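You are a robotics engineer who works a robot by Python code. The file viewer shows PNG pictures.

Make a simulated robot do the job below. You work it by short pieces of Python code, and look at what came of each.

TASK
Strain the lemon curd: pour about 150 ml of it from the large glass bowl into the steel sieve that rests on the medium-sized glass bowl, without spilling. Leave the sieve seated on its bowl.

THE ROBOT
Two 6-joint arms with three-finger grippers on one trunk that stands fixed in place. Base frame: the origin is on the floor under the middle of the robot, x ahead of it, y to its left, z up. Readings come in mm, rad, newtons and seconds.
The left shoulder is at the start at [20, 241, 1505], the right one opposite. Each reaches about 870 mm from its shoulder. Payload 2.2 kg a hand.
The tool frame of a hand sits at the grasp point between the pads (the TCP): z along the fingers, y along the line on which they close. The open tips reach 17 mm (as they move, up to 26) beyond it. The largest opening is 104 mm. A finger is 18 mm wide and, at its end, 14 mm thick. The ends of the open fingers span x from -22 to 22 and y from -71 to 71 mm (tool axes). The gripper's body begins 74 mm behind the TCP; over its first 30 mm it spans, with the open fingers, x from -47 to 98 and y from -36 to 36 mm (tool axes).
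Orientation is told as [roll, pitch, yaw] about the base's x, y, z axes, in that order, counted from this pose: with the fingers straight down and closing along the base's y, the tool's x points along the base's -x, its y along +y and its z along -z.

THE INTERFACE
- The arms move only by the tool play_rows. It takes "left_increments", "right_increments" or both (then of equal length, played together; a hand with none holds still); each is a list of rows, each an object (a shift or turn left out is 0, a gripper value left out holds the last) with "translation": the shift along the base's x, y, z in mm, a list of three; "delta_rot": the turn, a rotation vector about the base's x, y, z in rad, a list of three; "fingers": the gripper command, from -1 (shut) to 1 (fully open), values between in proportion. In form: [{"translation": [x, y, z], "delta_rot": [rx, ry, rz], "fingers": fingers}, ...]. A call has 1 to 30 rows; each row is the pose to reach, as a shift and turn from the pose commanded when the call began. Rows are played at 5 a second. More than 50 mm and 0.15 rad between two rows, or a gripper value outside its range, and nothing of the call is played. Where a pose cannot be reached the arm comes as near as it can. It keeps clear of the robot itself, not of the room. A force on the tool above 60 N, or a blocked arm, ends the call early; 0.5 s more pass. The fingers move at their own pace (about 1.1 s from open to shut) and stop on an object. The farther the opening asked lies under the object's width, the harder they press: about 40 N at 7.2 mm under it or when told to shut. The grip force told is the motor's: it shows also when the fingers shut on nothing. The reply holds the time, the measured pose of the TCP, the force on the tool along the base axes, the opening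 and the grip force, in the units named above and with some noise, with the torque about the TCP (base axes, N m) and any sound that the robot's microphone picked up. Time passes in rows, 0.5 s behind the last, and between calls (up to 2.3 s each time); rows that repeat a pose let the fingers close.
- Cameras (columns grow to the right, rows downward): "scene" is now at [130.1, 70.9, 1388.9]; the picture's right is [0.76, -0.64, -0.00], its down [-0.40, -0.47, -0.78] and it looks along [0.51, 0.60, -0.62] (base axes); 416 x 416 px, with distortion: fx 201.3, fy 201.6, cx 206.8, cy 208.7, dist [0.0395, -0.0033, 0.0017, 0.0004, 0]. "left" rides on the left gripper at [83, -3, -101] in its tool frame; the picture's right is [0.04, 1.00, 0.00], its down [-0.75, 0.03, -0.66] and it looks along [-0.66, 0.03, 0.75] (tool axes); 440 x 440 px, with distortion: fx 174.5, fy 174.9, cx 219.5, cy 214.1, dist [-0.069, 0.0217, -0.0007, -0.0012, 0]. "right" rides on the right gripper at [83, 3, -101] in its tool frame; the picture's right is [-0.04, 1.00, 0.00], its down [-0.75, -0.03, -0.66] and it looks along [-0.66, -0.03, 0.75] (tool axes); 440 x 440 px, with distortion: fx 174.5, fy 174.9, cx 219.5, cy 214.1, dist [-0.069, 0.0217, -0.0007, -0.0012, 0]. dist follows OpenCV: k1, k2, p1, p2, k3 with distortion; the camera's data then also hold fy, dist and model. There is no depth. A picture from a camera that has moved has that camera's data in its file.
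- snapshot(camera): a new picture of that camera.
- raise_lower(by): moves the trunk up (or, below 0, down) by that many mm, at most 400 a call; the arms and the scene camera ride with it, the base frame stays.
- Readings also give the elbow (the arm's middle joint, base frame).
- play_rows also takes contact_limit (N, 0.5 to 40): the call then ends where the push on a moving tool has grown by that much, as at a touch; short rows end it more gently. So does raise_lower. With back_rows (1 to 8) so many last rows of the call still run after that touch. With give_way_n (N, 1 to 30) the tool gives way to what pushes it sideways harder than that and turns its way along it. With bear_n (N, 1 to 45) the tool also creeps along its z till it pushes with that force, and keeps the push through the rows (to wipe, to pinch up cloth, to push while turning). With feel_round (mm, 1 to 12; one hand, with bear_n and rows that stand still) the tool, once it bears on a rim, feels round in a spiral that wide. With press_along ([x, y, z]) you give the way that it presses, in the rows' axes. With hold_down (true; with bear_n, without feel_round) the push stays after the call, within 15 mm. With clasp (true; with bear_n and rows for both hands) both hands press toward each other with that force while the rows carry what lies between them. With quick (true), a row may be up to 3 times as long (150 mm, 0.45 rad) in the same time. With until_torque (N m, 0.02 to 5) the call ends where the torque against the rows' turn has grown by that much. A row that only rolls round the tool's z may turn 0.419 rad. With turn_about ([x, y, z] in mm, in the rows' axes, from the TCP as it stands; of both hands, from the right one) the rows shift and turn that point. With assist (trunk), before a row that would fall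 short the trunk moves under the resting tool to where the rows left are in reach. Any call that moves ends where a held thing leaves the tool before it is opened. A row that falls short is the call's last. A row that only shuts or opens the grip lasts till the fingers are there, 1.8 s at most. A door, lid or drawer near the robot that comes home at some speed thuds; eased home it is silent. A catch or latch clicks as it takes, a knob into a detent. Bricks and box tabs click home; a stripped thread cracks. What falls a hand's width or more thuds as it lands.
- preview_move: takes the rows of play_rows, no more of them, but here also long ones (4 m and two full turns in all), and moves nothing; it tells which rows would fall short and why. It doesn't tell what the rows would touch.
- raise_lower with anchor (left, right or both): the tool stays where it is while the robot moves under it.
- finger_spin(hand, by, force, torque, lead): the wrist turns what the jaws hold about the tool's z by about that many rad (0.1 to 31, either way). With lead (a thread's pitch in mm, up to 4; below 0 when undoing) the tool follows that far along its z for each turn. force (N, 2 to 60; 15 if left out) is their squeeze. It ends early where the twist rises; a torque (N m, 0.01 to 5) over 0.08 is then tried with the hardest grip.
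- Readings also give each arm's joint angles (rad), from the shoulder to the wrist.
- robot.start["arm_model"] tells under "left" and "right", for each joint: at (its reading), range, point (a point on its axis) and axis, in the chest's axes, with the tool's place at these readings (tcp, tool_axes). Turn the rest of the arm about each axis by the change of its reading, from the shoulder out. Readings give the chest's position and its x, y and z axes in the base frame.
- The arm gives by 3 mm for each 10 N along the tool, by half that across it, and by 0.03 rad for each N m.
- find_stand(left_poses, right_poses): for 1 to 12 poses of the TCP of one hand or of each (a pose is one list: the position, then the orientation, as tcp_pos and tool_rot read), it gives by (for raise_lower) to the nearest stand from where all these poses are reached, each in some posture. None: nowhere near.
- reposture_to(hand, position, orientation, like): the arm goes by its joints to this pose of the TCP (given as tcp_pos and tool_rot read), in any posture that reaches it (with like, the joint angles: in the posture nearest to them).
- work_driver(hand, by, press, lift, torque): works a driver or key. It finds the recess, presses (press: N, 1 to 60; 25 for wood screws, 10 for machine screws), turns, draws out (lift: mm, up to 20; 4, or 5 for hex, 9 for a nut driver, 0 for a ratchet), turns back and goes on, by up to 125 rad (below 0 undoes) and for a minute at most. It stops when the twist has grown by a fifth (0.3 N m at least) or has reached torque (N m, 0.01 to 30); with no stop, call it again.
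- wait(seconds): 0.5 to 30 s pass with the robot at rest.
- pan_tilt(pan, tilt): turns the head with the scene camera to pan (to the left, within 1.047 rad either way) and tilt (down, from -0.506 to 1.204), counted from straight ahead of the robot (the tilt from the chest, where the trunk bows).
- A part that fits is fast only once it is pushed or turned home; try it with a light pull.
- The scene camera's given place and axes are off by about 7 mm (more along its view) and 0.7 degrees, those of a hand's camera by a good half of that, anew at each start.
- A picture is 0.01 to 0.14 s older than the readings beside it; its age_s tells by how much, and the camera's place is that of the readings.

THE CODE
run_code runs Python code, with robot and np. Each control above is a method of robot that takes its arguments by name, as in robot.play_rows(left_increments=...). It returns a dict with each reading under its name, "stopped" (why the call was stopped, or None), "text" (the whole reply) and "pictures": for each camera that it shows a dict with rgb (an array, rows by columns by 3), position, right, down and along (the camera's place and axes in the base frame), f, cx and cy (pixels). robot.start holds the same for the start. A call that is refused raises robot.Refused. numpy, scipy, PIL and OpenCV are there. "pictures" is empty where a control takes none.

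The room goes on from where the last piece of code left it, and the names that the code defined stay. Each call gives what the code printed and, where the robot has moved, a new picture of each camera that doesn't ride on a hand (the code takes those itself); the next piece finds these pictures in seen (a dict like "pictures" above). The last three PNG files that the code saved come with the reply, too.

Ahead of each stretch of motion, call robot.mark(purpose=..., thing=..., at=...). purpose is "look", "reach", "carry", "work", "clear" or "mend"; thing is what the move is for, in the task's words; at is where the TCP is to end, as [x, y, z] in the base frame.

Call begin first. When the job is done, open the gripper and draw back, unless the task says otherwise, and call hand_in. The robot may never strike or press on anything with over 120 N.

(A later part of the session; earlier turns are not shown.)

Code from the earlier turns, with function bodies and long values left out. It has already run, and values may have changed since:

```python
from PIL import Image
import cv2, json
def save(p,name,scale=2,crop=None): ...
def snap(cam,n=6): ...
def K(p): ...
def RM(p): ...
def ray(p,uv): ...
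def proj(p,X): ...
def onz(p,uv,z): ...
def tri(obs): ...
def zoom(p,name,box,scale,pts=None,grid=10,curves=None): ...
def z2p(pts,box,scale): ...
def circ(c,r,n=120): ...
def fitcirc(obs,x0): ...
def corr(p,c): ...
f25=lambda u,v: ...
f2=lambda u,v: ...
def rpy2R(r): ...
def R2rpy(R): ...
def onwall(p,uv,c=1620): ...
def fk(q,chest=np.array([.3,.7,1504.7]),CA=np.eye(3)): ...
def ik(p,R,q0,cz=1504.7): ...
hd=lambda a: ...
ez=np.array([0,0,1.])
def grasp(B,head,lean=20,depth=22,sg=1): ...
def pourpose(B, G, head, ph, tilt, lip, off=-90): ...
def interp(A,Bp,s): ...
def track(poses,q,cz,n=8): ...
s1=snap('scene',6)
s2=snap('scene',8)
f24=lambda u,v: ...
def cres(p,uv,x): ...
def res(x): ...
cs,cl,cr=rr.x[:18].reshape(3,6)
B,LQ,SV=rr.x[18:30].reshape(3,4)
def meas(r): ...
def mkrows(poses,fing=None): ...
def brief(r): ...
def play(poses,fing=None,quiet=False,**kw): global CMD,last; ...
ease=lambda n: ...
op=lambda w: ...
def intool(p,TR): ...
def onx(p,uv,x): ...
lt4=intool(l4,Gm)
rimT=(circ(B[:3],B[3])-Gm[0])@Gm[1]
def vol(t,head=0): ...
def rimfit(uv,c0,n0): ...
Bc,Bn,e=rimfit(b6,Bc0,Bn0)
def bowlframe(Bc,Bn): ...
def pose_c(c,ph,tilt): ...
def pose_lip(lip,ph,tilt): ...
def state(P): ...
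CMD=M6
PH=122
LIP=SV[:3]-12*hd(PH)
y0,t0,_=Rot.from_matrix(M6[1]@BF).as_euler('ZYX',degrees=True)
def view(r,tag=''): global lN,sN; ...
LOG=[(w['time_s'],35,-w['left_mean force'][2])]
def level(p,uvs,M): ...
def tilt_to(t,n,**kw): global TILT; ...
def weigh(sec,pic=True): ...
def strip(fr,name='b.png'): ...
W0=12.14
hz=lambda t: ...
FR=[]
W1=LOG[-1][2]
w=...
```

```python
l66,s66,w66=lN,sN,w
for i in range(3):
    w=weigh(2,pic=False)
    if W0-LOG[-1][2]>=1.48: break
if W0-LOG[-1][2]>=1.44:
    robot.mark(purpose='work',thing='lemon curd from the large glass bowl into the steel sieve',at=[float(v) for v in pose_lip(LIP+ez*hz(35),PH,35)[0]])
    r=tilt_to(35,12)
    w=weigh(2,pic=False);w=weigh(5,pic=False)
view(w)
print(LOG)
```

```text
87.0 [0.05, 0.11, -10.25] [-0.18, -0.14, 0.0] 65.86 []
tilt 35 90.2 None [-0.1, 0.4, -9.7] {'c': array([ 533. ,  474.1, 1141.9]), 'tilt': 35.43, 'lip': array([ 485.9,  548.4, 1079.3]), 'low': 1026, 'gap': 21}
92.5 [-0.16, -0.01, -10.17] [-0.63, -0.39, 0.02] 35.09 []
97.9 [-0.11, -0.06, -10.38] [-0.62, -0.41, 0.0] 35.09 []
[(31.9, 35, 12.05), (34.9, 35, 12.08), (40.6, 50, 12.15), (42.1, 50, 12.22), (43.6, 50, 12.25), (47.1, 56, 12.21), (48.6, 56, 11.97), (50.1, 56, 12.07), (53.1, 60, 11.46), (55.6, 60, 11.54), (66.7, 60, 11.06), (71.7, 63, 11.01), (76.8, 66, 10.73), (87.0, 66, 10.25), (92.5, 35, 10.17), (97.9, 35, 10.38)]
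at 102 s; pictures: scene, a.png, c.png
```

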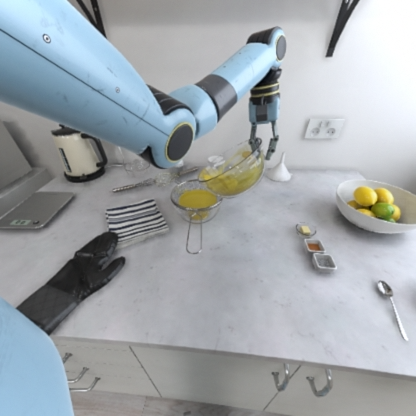

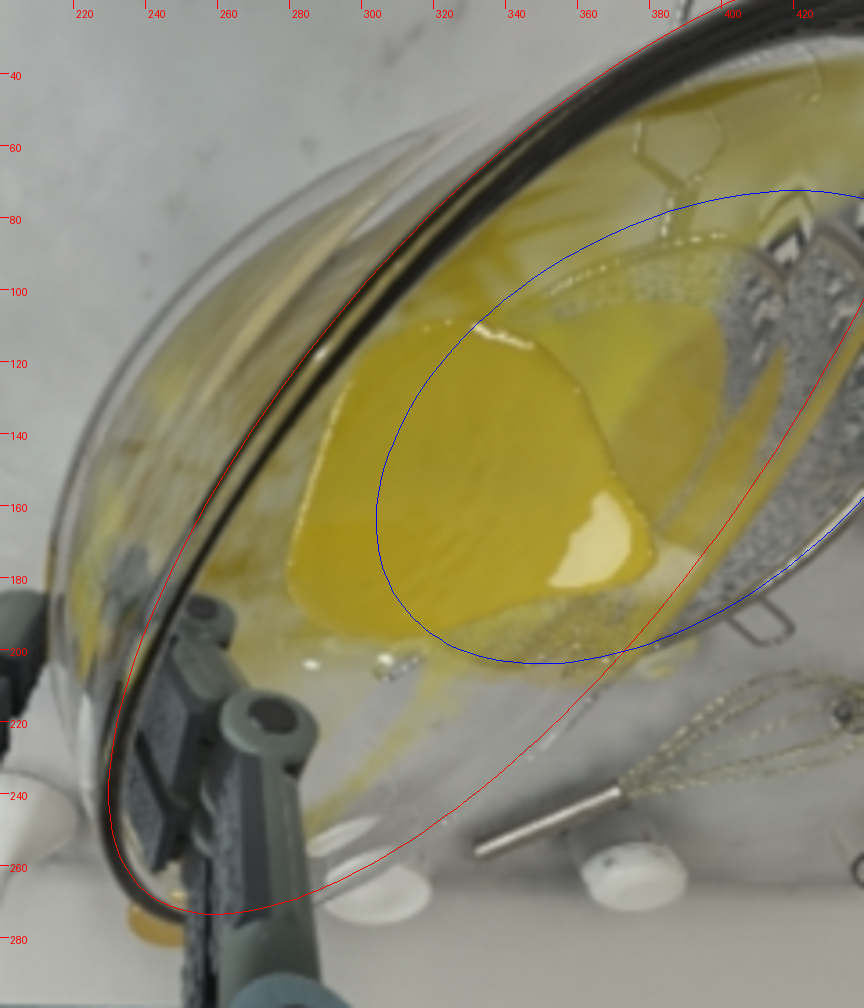

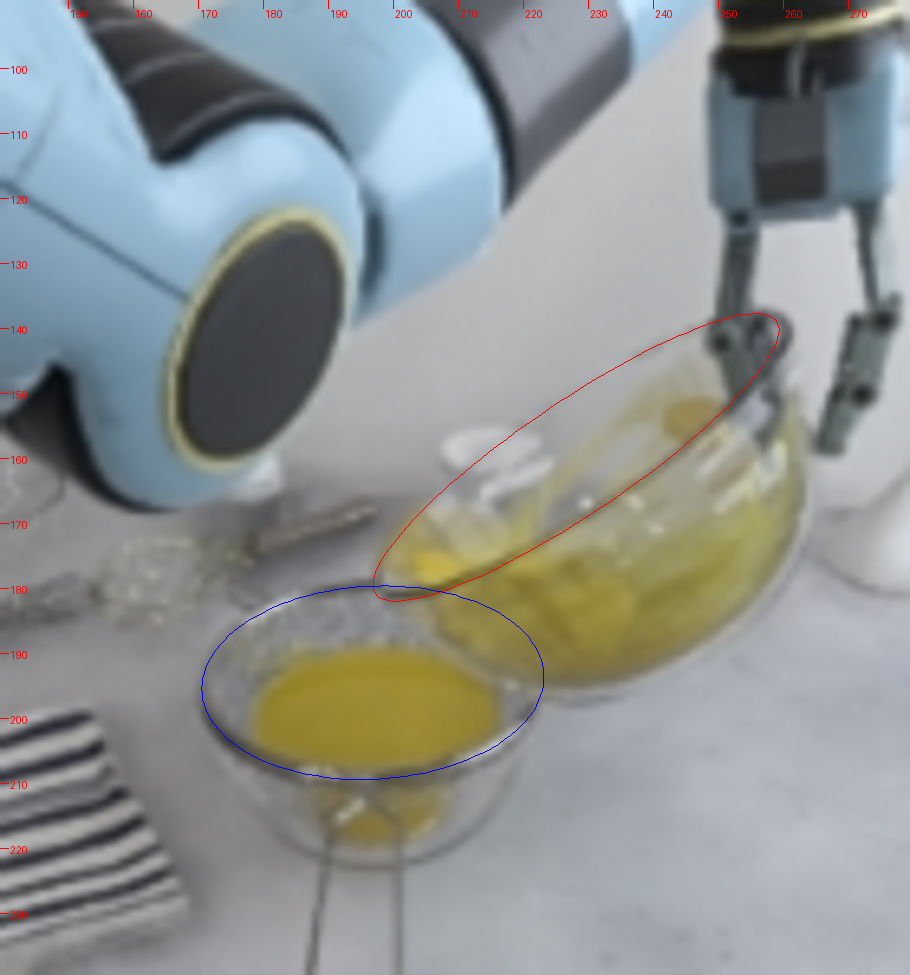

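```python
cA=CMD[0]+CMD[1]@Bc;cZ=np.r_[B[:2],1140.]
back=[]
for u in ease(24):
    s=1-u
    back.append(pose_c(cZ+(cA-cZ)*s,y0+(PH-y0)*s,35*np.clip((s-.35)/.65,0,1)**1.7))
print(min(state(P)['gap'] for P in back))
pv=robot.preview_move(left_increments=mkrows(back))['text'];print(pv)
assert 'every row is in reach' in pv
PL=pose_c(B[:3],y0,0)
robot.mark(purpose='carry',thing='large glass bowl',at=[float(v) for v in PL[0]])
r=play(back);print(state(meas(r)))
assert not r['stopped']
r=robot.raise_lower(by=-115);brief(r);print(state(meas(r)))
l7=snap('left',3);s7=snap('scene',3)
zoom(l7,'a.png',(120,0,440,340),3,grid=20,curves=[proj(lt4,rimT)])
```

```text
code19:35: RuntimeWarning: invalid value encountered in arccos
  return dict(c=np.round(c,1),tilt=round(float(np.degrees(np.arccos(n[2]))),2),lip=np.round(c+108*dn,1),low=round(X[:,2].min()),gap=round(SVT.query(X)[0].min()-3))
21
every row is in reach
time_s: 107.0
left_tcp_pos: [683.0, 352.4, 1116.1]
left_tool_rot: [0.441, 0.003, -1.13]
left_force: [0.7, 0.8, -10.7]
left_ft_torque: [-0.5, 1.0, 0.03]
left_gripper_width: 9.6
left_grasp_force: 39.9
left_joint angles: [0.785, 0.127, 0.0, 0.899, -0.07, -1.276, -1.197]
left_elbow: [283.8, 285.0, 1301.1]
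left joints allow a turn about the tool's z of: [1.745, -4.189]
chest position: [2.7, 0.6, 1522.6]
{'c': array([ 778.1,  395.7, 1140.9]), 'tilt': 0.45, 'lip': array([ 885.6,  406.1, 1140. ]), 'low': 1038, 'gap': 168}
time_s: 109.7
left_tcp_pos: [681.9, 352.5, 1001.6]
left_tool_rot: [0.448, 0.002, -1.133]
left_force: [-0.4, 0.1, -9.2]
left_ft_torque: [-0.46, 1.0, 0.03]
left_gripper_width: 9.6
left_grasp_force: 39.9
left_joint angles: [0.777, 0.127, 0.0, 0.918, -0.07, -1.276, -1.196]
left_elbow: [282.2, 286.9, 1185.1]
chest position: [2.1, 0.4, 1407.0]
{'c': array([ 777. ,  395.4, 1027.1]), 'tilt': 0.1, 'lip': array([ 843.4,  310.3, 1026.9]), 'low': 925, 'gap': 133}
at 111 s; pictures: scene, a.png
```

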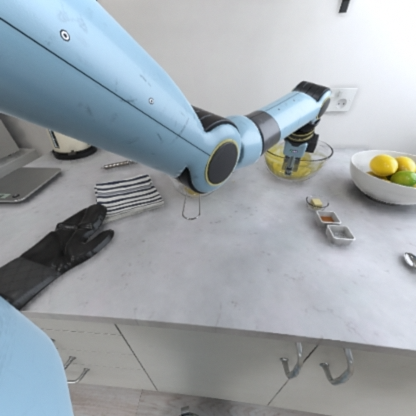

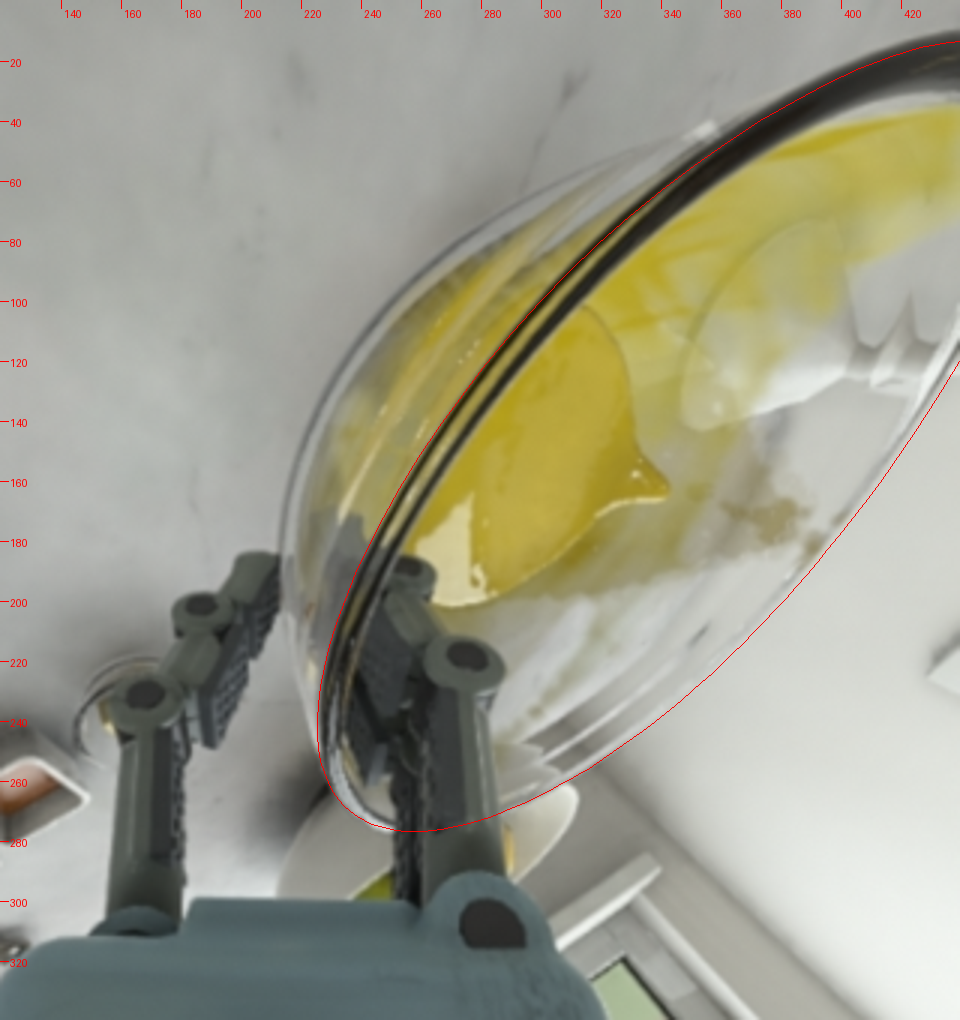

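```python
CMD=meas(r)
PL=pose_c(B[:3]-ez*4,y0,0.6)
robot.mark(purpose='carry',thing='large glass bowl',at=[float(v) for v in PL[0]])
r=play([interp(CMD,PL,s) for s in [.1,.25,.41,.56,.68,.77,.84,.89,.93,.97,1]],contact_limit=8);print(state(meas(r)))
```

```text
time_s: 113.2
left_tcp_pos: [683.2, 350.4, 975.1]
left_tool_rot: [0.454, -0.001, -1.129]
left_force: [0.6, 1.0, -3.7]
left_ft_torque: [-0.24, 0.68, 0.05]
left_gripper_width: 9.6
left_grasp_force: 39.4
left_joint angles: [0.78, 0.122, 0.0, 0.829, -0.079, -1.185, -1.183]
left_elbow: [283.0, 283.4, 1186.4]
left joints allow a turn about the tool's z of: [1.745, -4.189]
chest position: [3.1, 1.3, 1407.8]
{'c': array([ 777.9,  393.7, 1001.2]), 'tilt': 0.33, 'lip': array([ 672.2,  371.7, 1000.6]), 'low': 899, 'gap': 133}
at 114 s; pictures: scene
```

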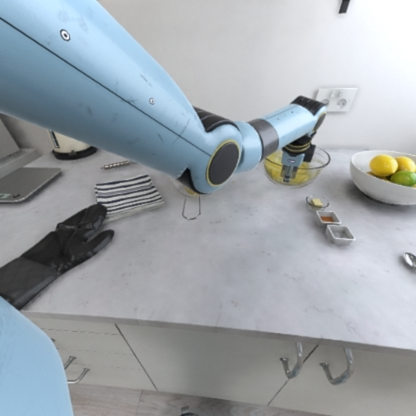

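```python
A=pose_c(B[:3]-ez*6.5,y0,1.8)
up=np.cos(np.radians(17))*ez+np.sin(np.radians(17))*hd(205)
Z=(A[0]+up*150,A[1])
print(ik(*Z,r['left_joint angles'],1407)[:2])
robot.mark(purpose='clear',thing='large glass bowl',at=[float(v) for v in Z[0]])
r=play([interp(CMD,A,.6),A,A],[-1,-1,op(34)])
assert r['left_gripper_width']>28
r=play([interp(A,Z,s) for s in ease(10)],[op(w) for w in [34,34,36,42,55,72,90,104,104,104]])
l8=snap('left',3);s8=snap('scene',5)
zoom(l8,'a.png',(0,0,440,320),2.4,grid=20,curves=[proj(corr(l8,cl),circ(B[:3],B[3]))])
zoom(s8,'c.png',(140,110,360,250),5,curves=[proj(corr(s8,cs),c) for c in (circ(B[:3],B[3]),circ(SV[:3],SV[3]))])
```

```text
(array([ 0.753,  0.124,  0.   ,  1.332, -0.057, -1.699, -1.221]), np.float64(3.455672195940927e-13))
time_s: 115.7
left_tcp_pos: [684.1, 352.5, 972.4]
left_tool_rot: [0.421, -0.001, -1.131]
left_force: [0.7, 0.1, -0.5]
left_ft_torque: [0.0, 0.03, -0.02]
left_gripper_width: 34.3
left_grasp_force: 0.0
left_joint angles: [0.82, 0.126, 0.0, 0.752, -0.065, -1.175, -1.194]
left_elbow: [290.2, 285.1, 1197.9]
left joints allow a turn about the tool's z of: [1.745, -4.189]
chest position: [3.0, 1.0, 1407.8]
time_s: 118.1
left_tcp_pos: [645.3, 332.9, 1117.5]
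left_tool_rot: [0.416, -0.006, -1.132]
left_force: [0.4, 0.3, -0.5]
left_ft_torque: [0.03, 0.0, 0.02]
left_gripper_width: 103.7
left_grasp_force: 0.0
left_joint angles: [0.757, 0.126, 0.0, 1.335, -0.051, -1.7, -1.216]
left_elbow: [273.2, 285.1, 1181.6]
left joints allow a turn about the tool's z of: [1.745, -4.189]
chest position: [2.9, 0.9, 1407.8]
at 120 s; pictures: scene, a.png, c.png
```

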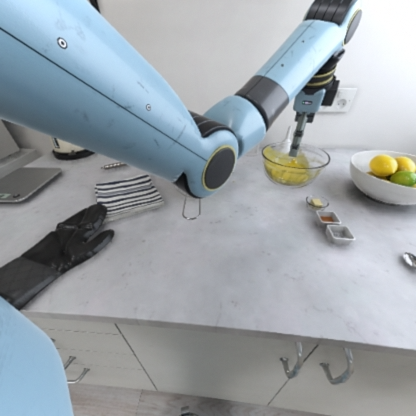

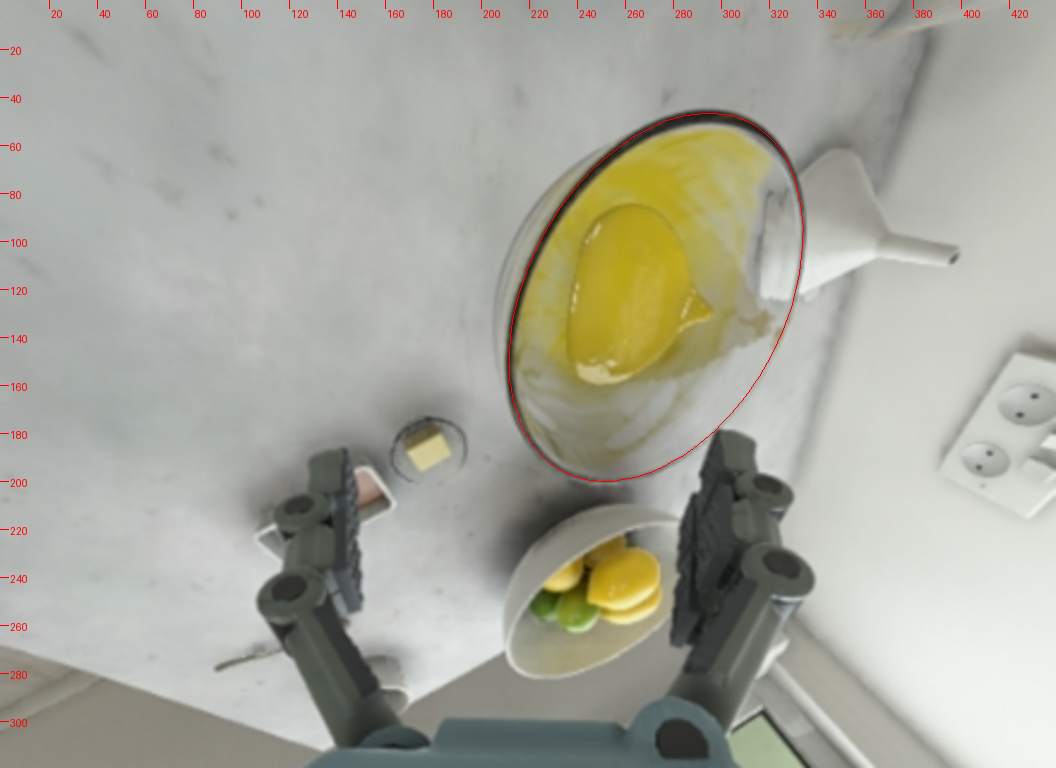

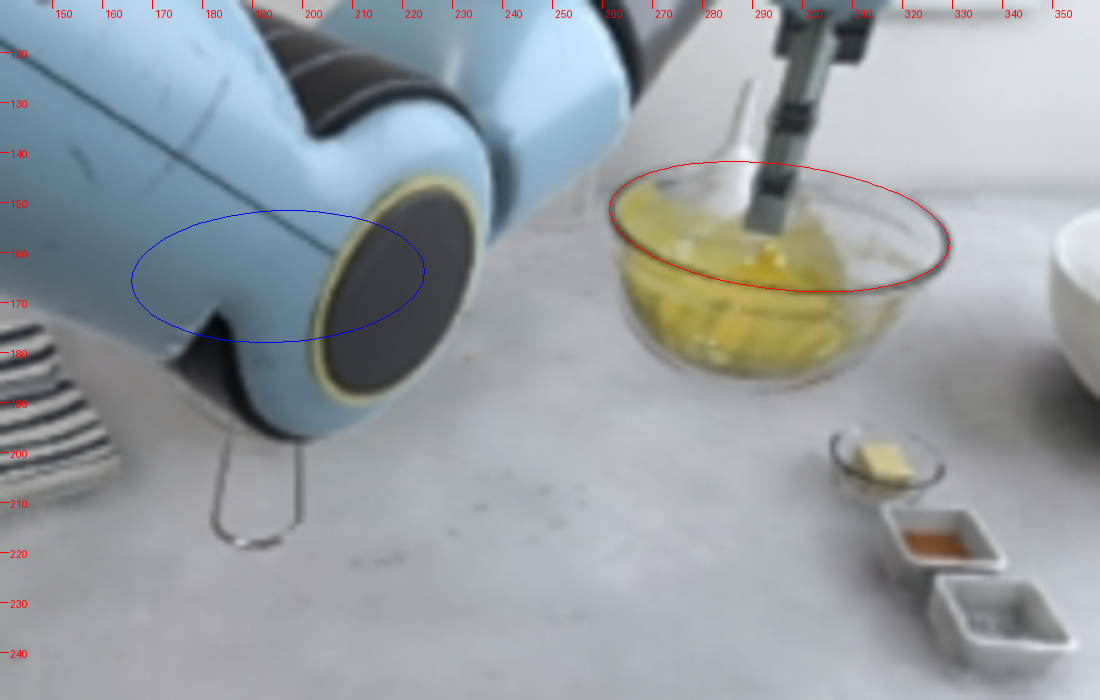

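```python
robot.mark(purpose='clear',thing='large glass bowl',at=[float(v) for v in Z[0]+ez*100])
r=robot.raise_lower(by=100);brief(r)
s9=snap('scene',8)
box=(155,165,275,260)
f=lambda p,b:cv2.resize(p['rgb'][b[1]:b[3],b[0]:b[2]],None,fx=6,fy=6,interpolation=cv2.INTER_CUBIC)
Image.fromarray(np.concatenate([f(s1,box),f(s9,box)],1)).save('a.png')
b2_=(205,155,275,205)
Image.fromarray(np.concatenate([f(s2,b2_),f(s8,b2_)],1)).save('b.png')
print(onz(corr(s8,cs),[(233,181)],900))
```

```text
time_s: 121.6
left_tcp_pos: [645.6, 333.8, 1216.6]
left_tool_rot: [0.416, -0.005, -1.132]
left_force: [0.1, 0.9, -0.8]
left_ft_torque: [-0.01, 0.0, -0.06]
left_gripper_width: 103.7
left_grasp_force: 0.1
left_joint angles: [0.763, 0.127, 0.0, 1.328, -0.051, -1.703, -1.218]
left_elbow: [279.5, 285.0, 1280.4]
chest position: [1.3, 0.8, 1504.5]
[[620.356 518.859 900.   ]]
at 122 s; pictures: scene, a.png, b.png
```

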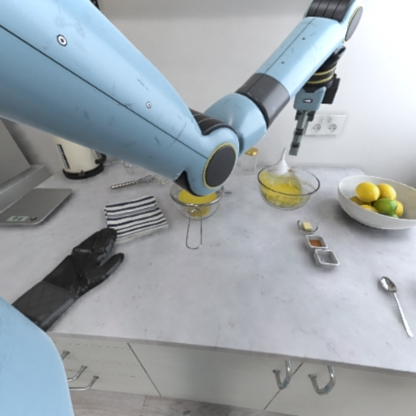

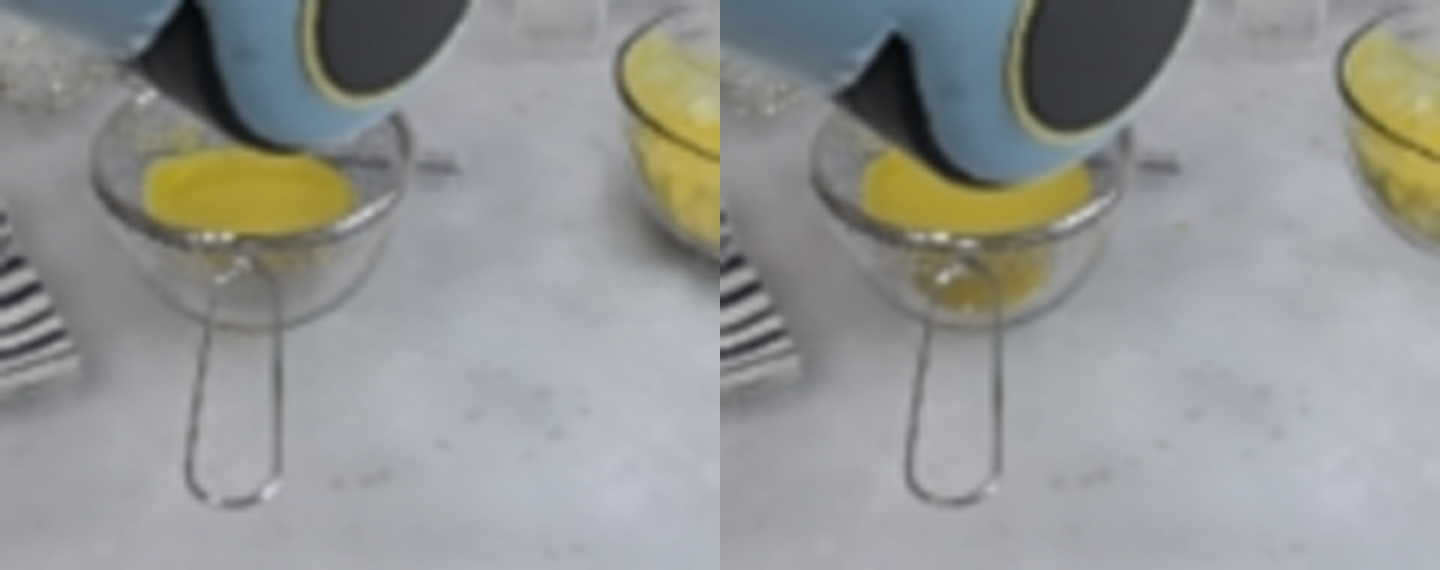

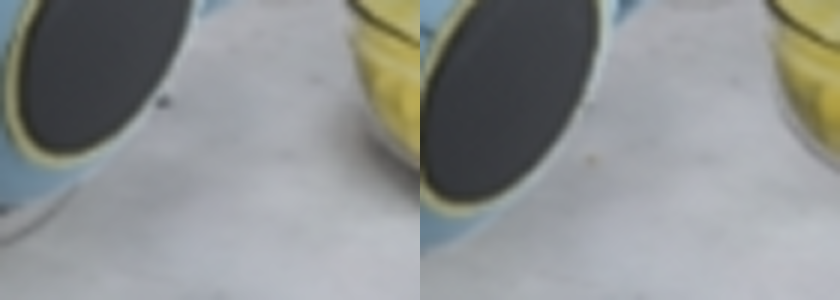

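Request:
hand_in()

```text
Handed in.
```

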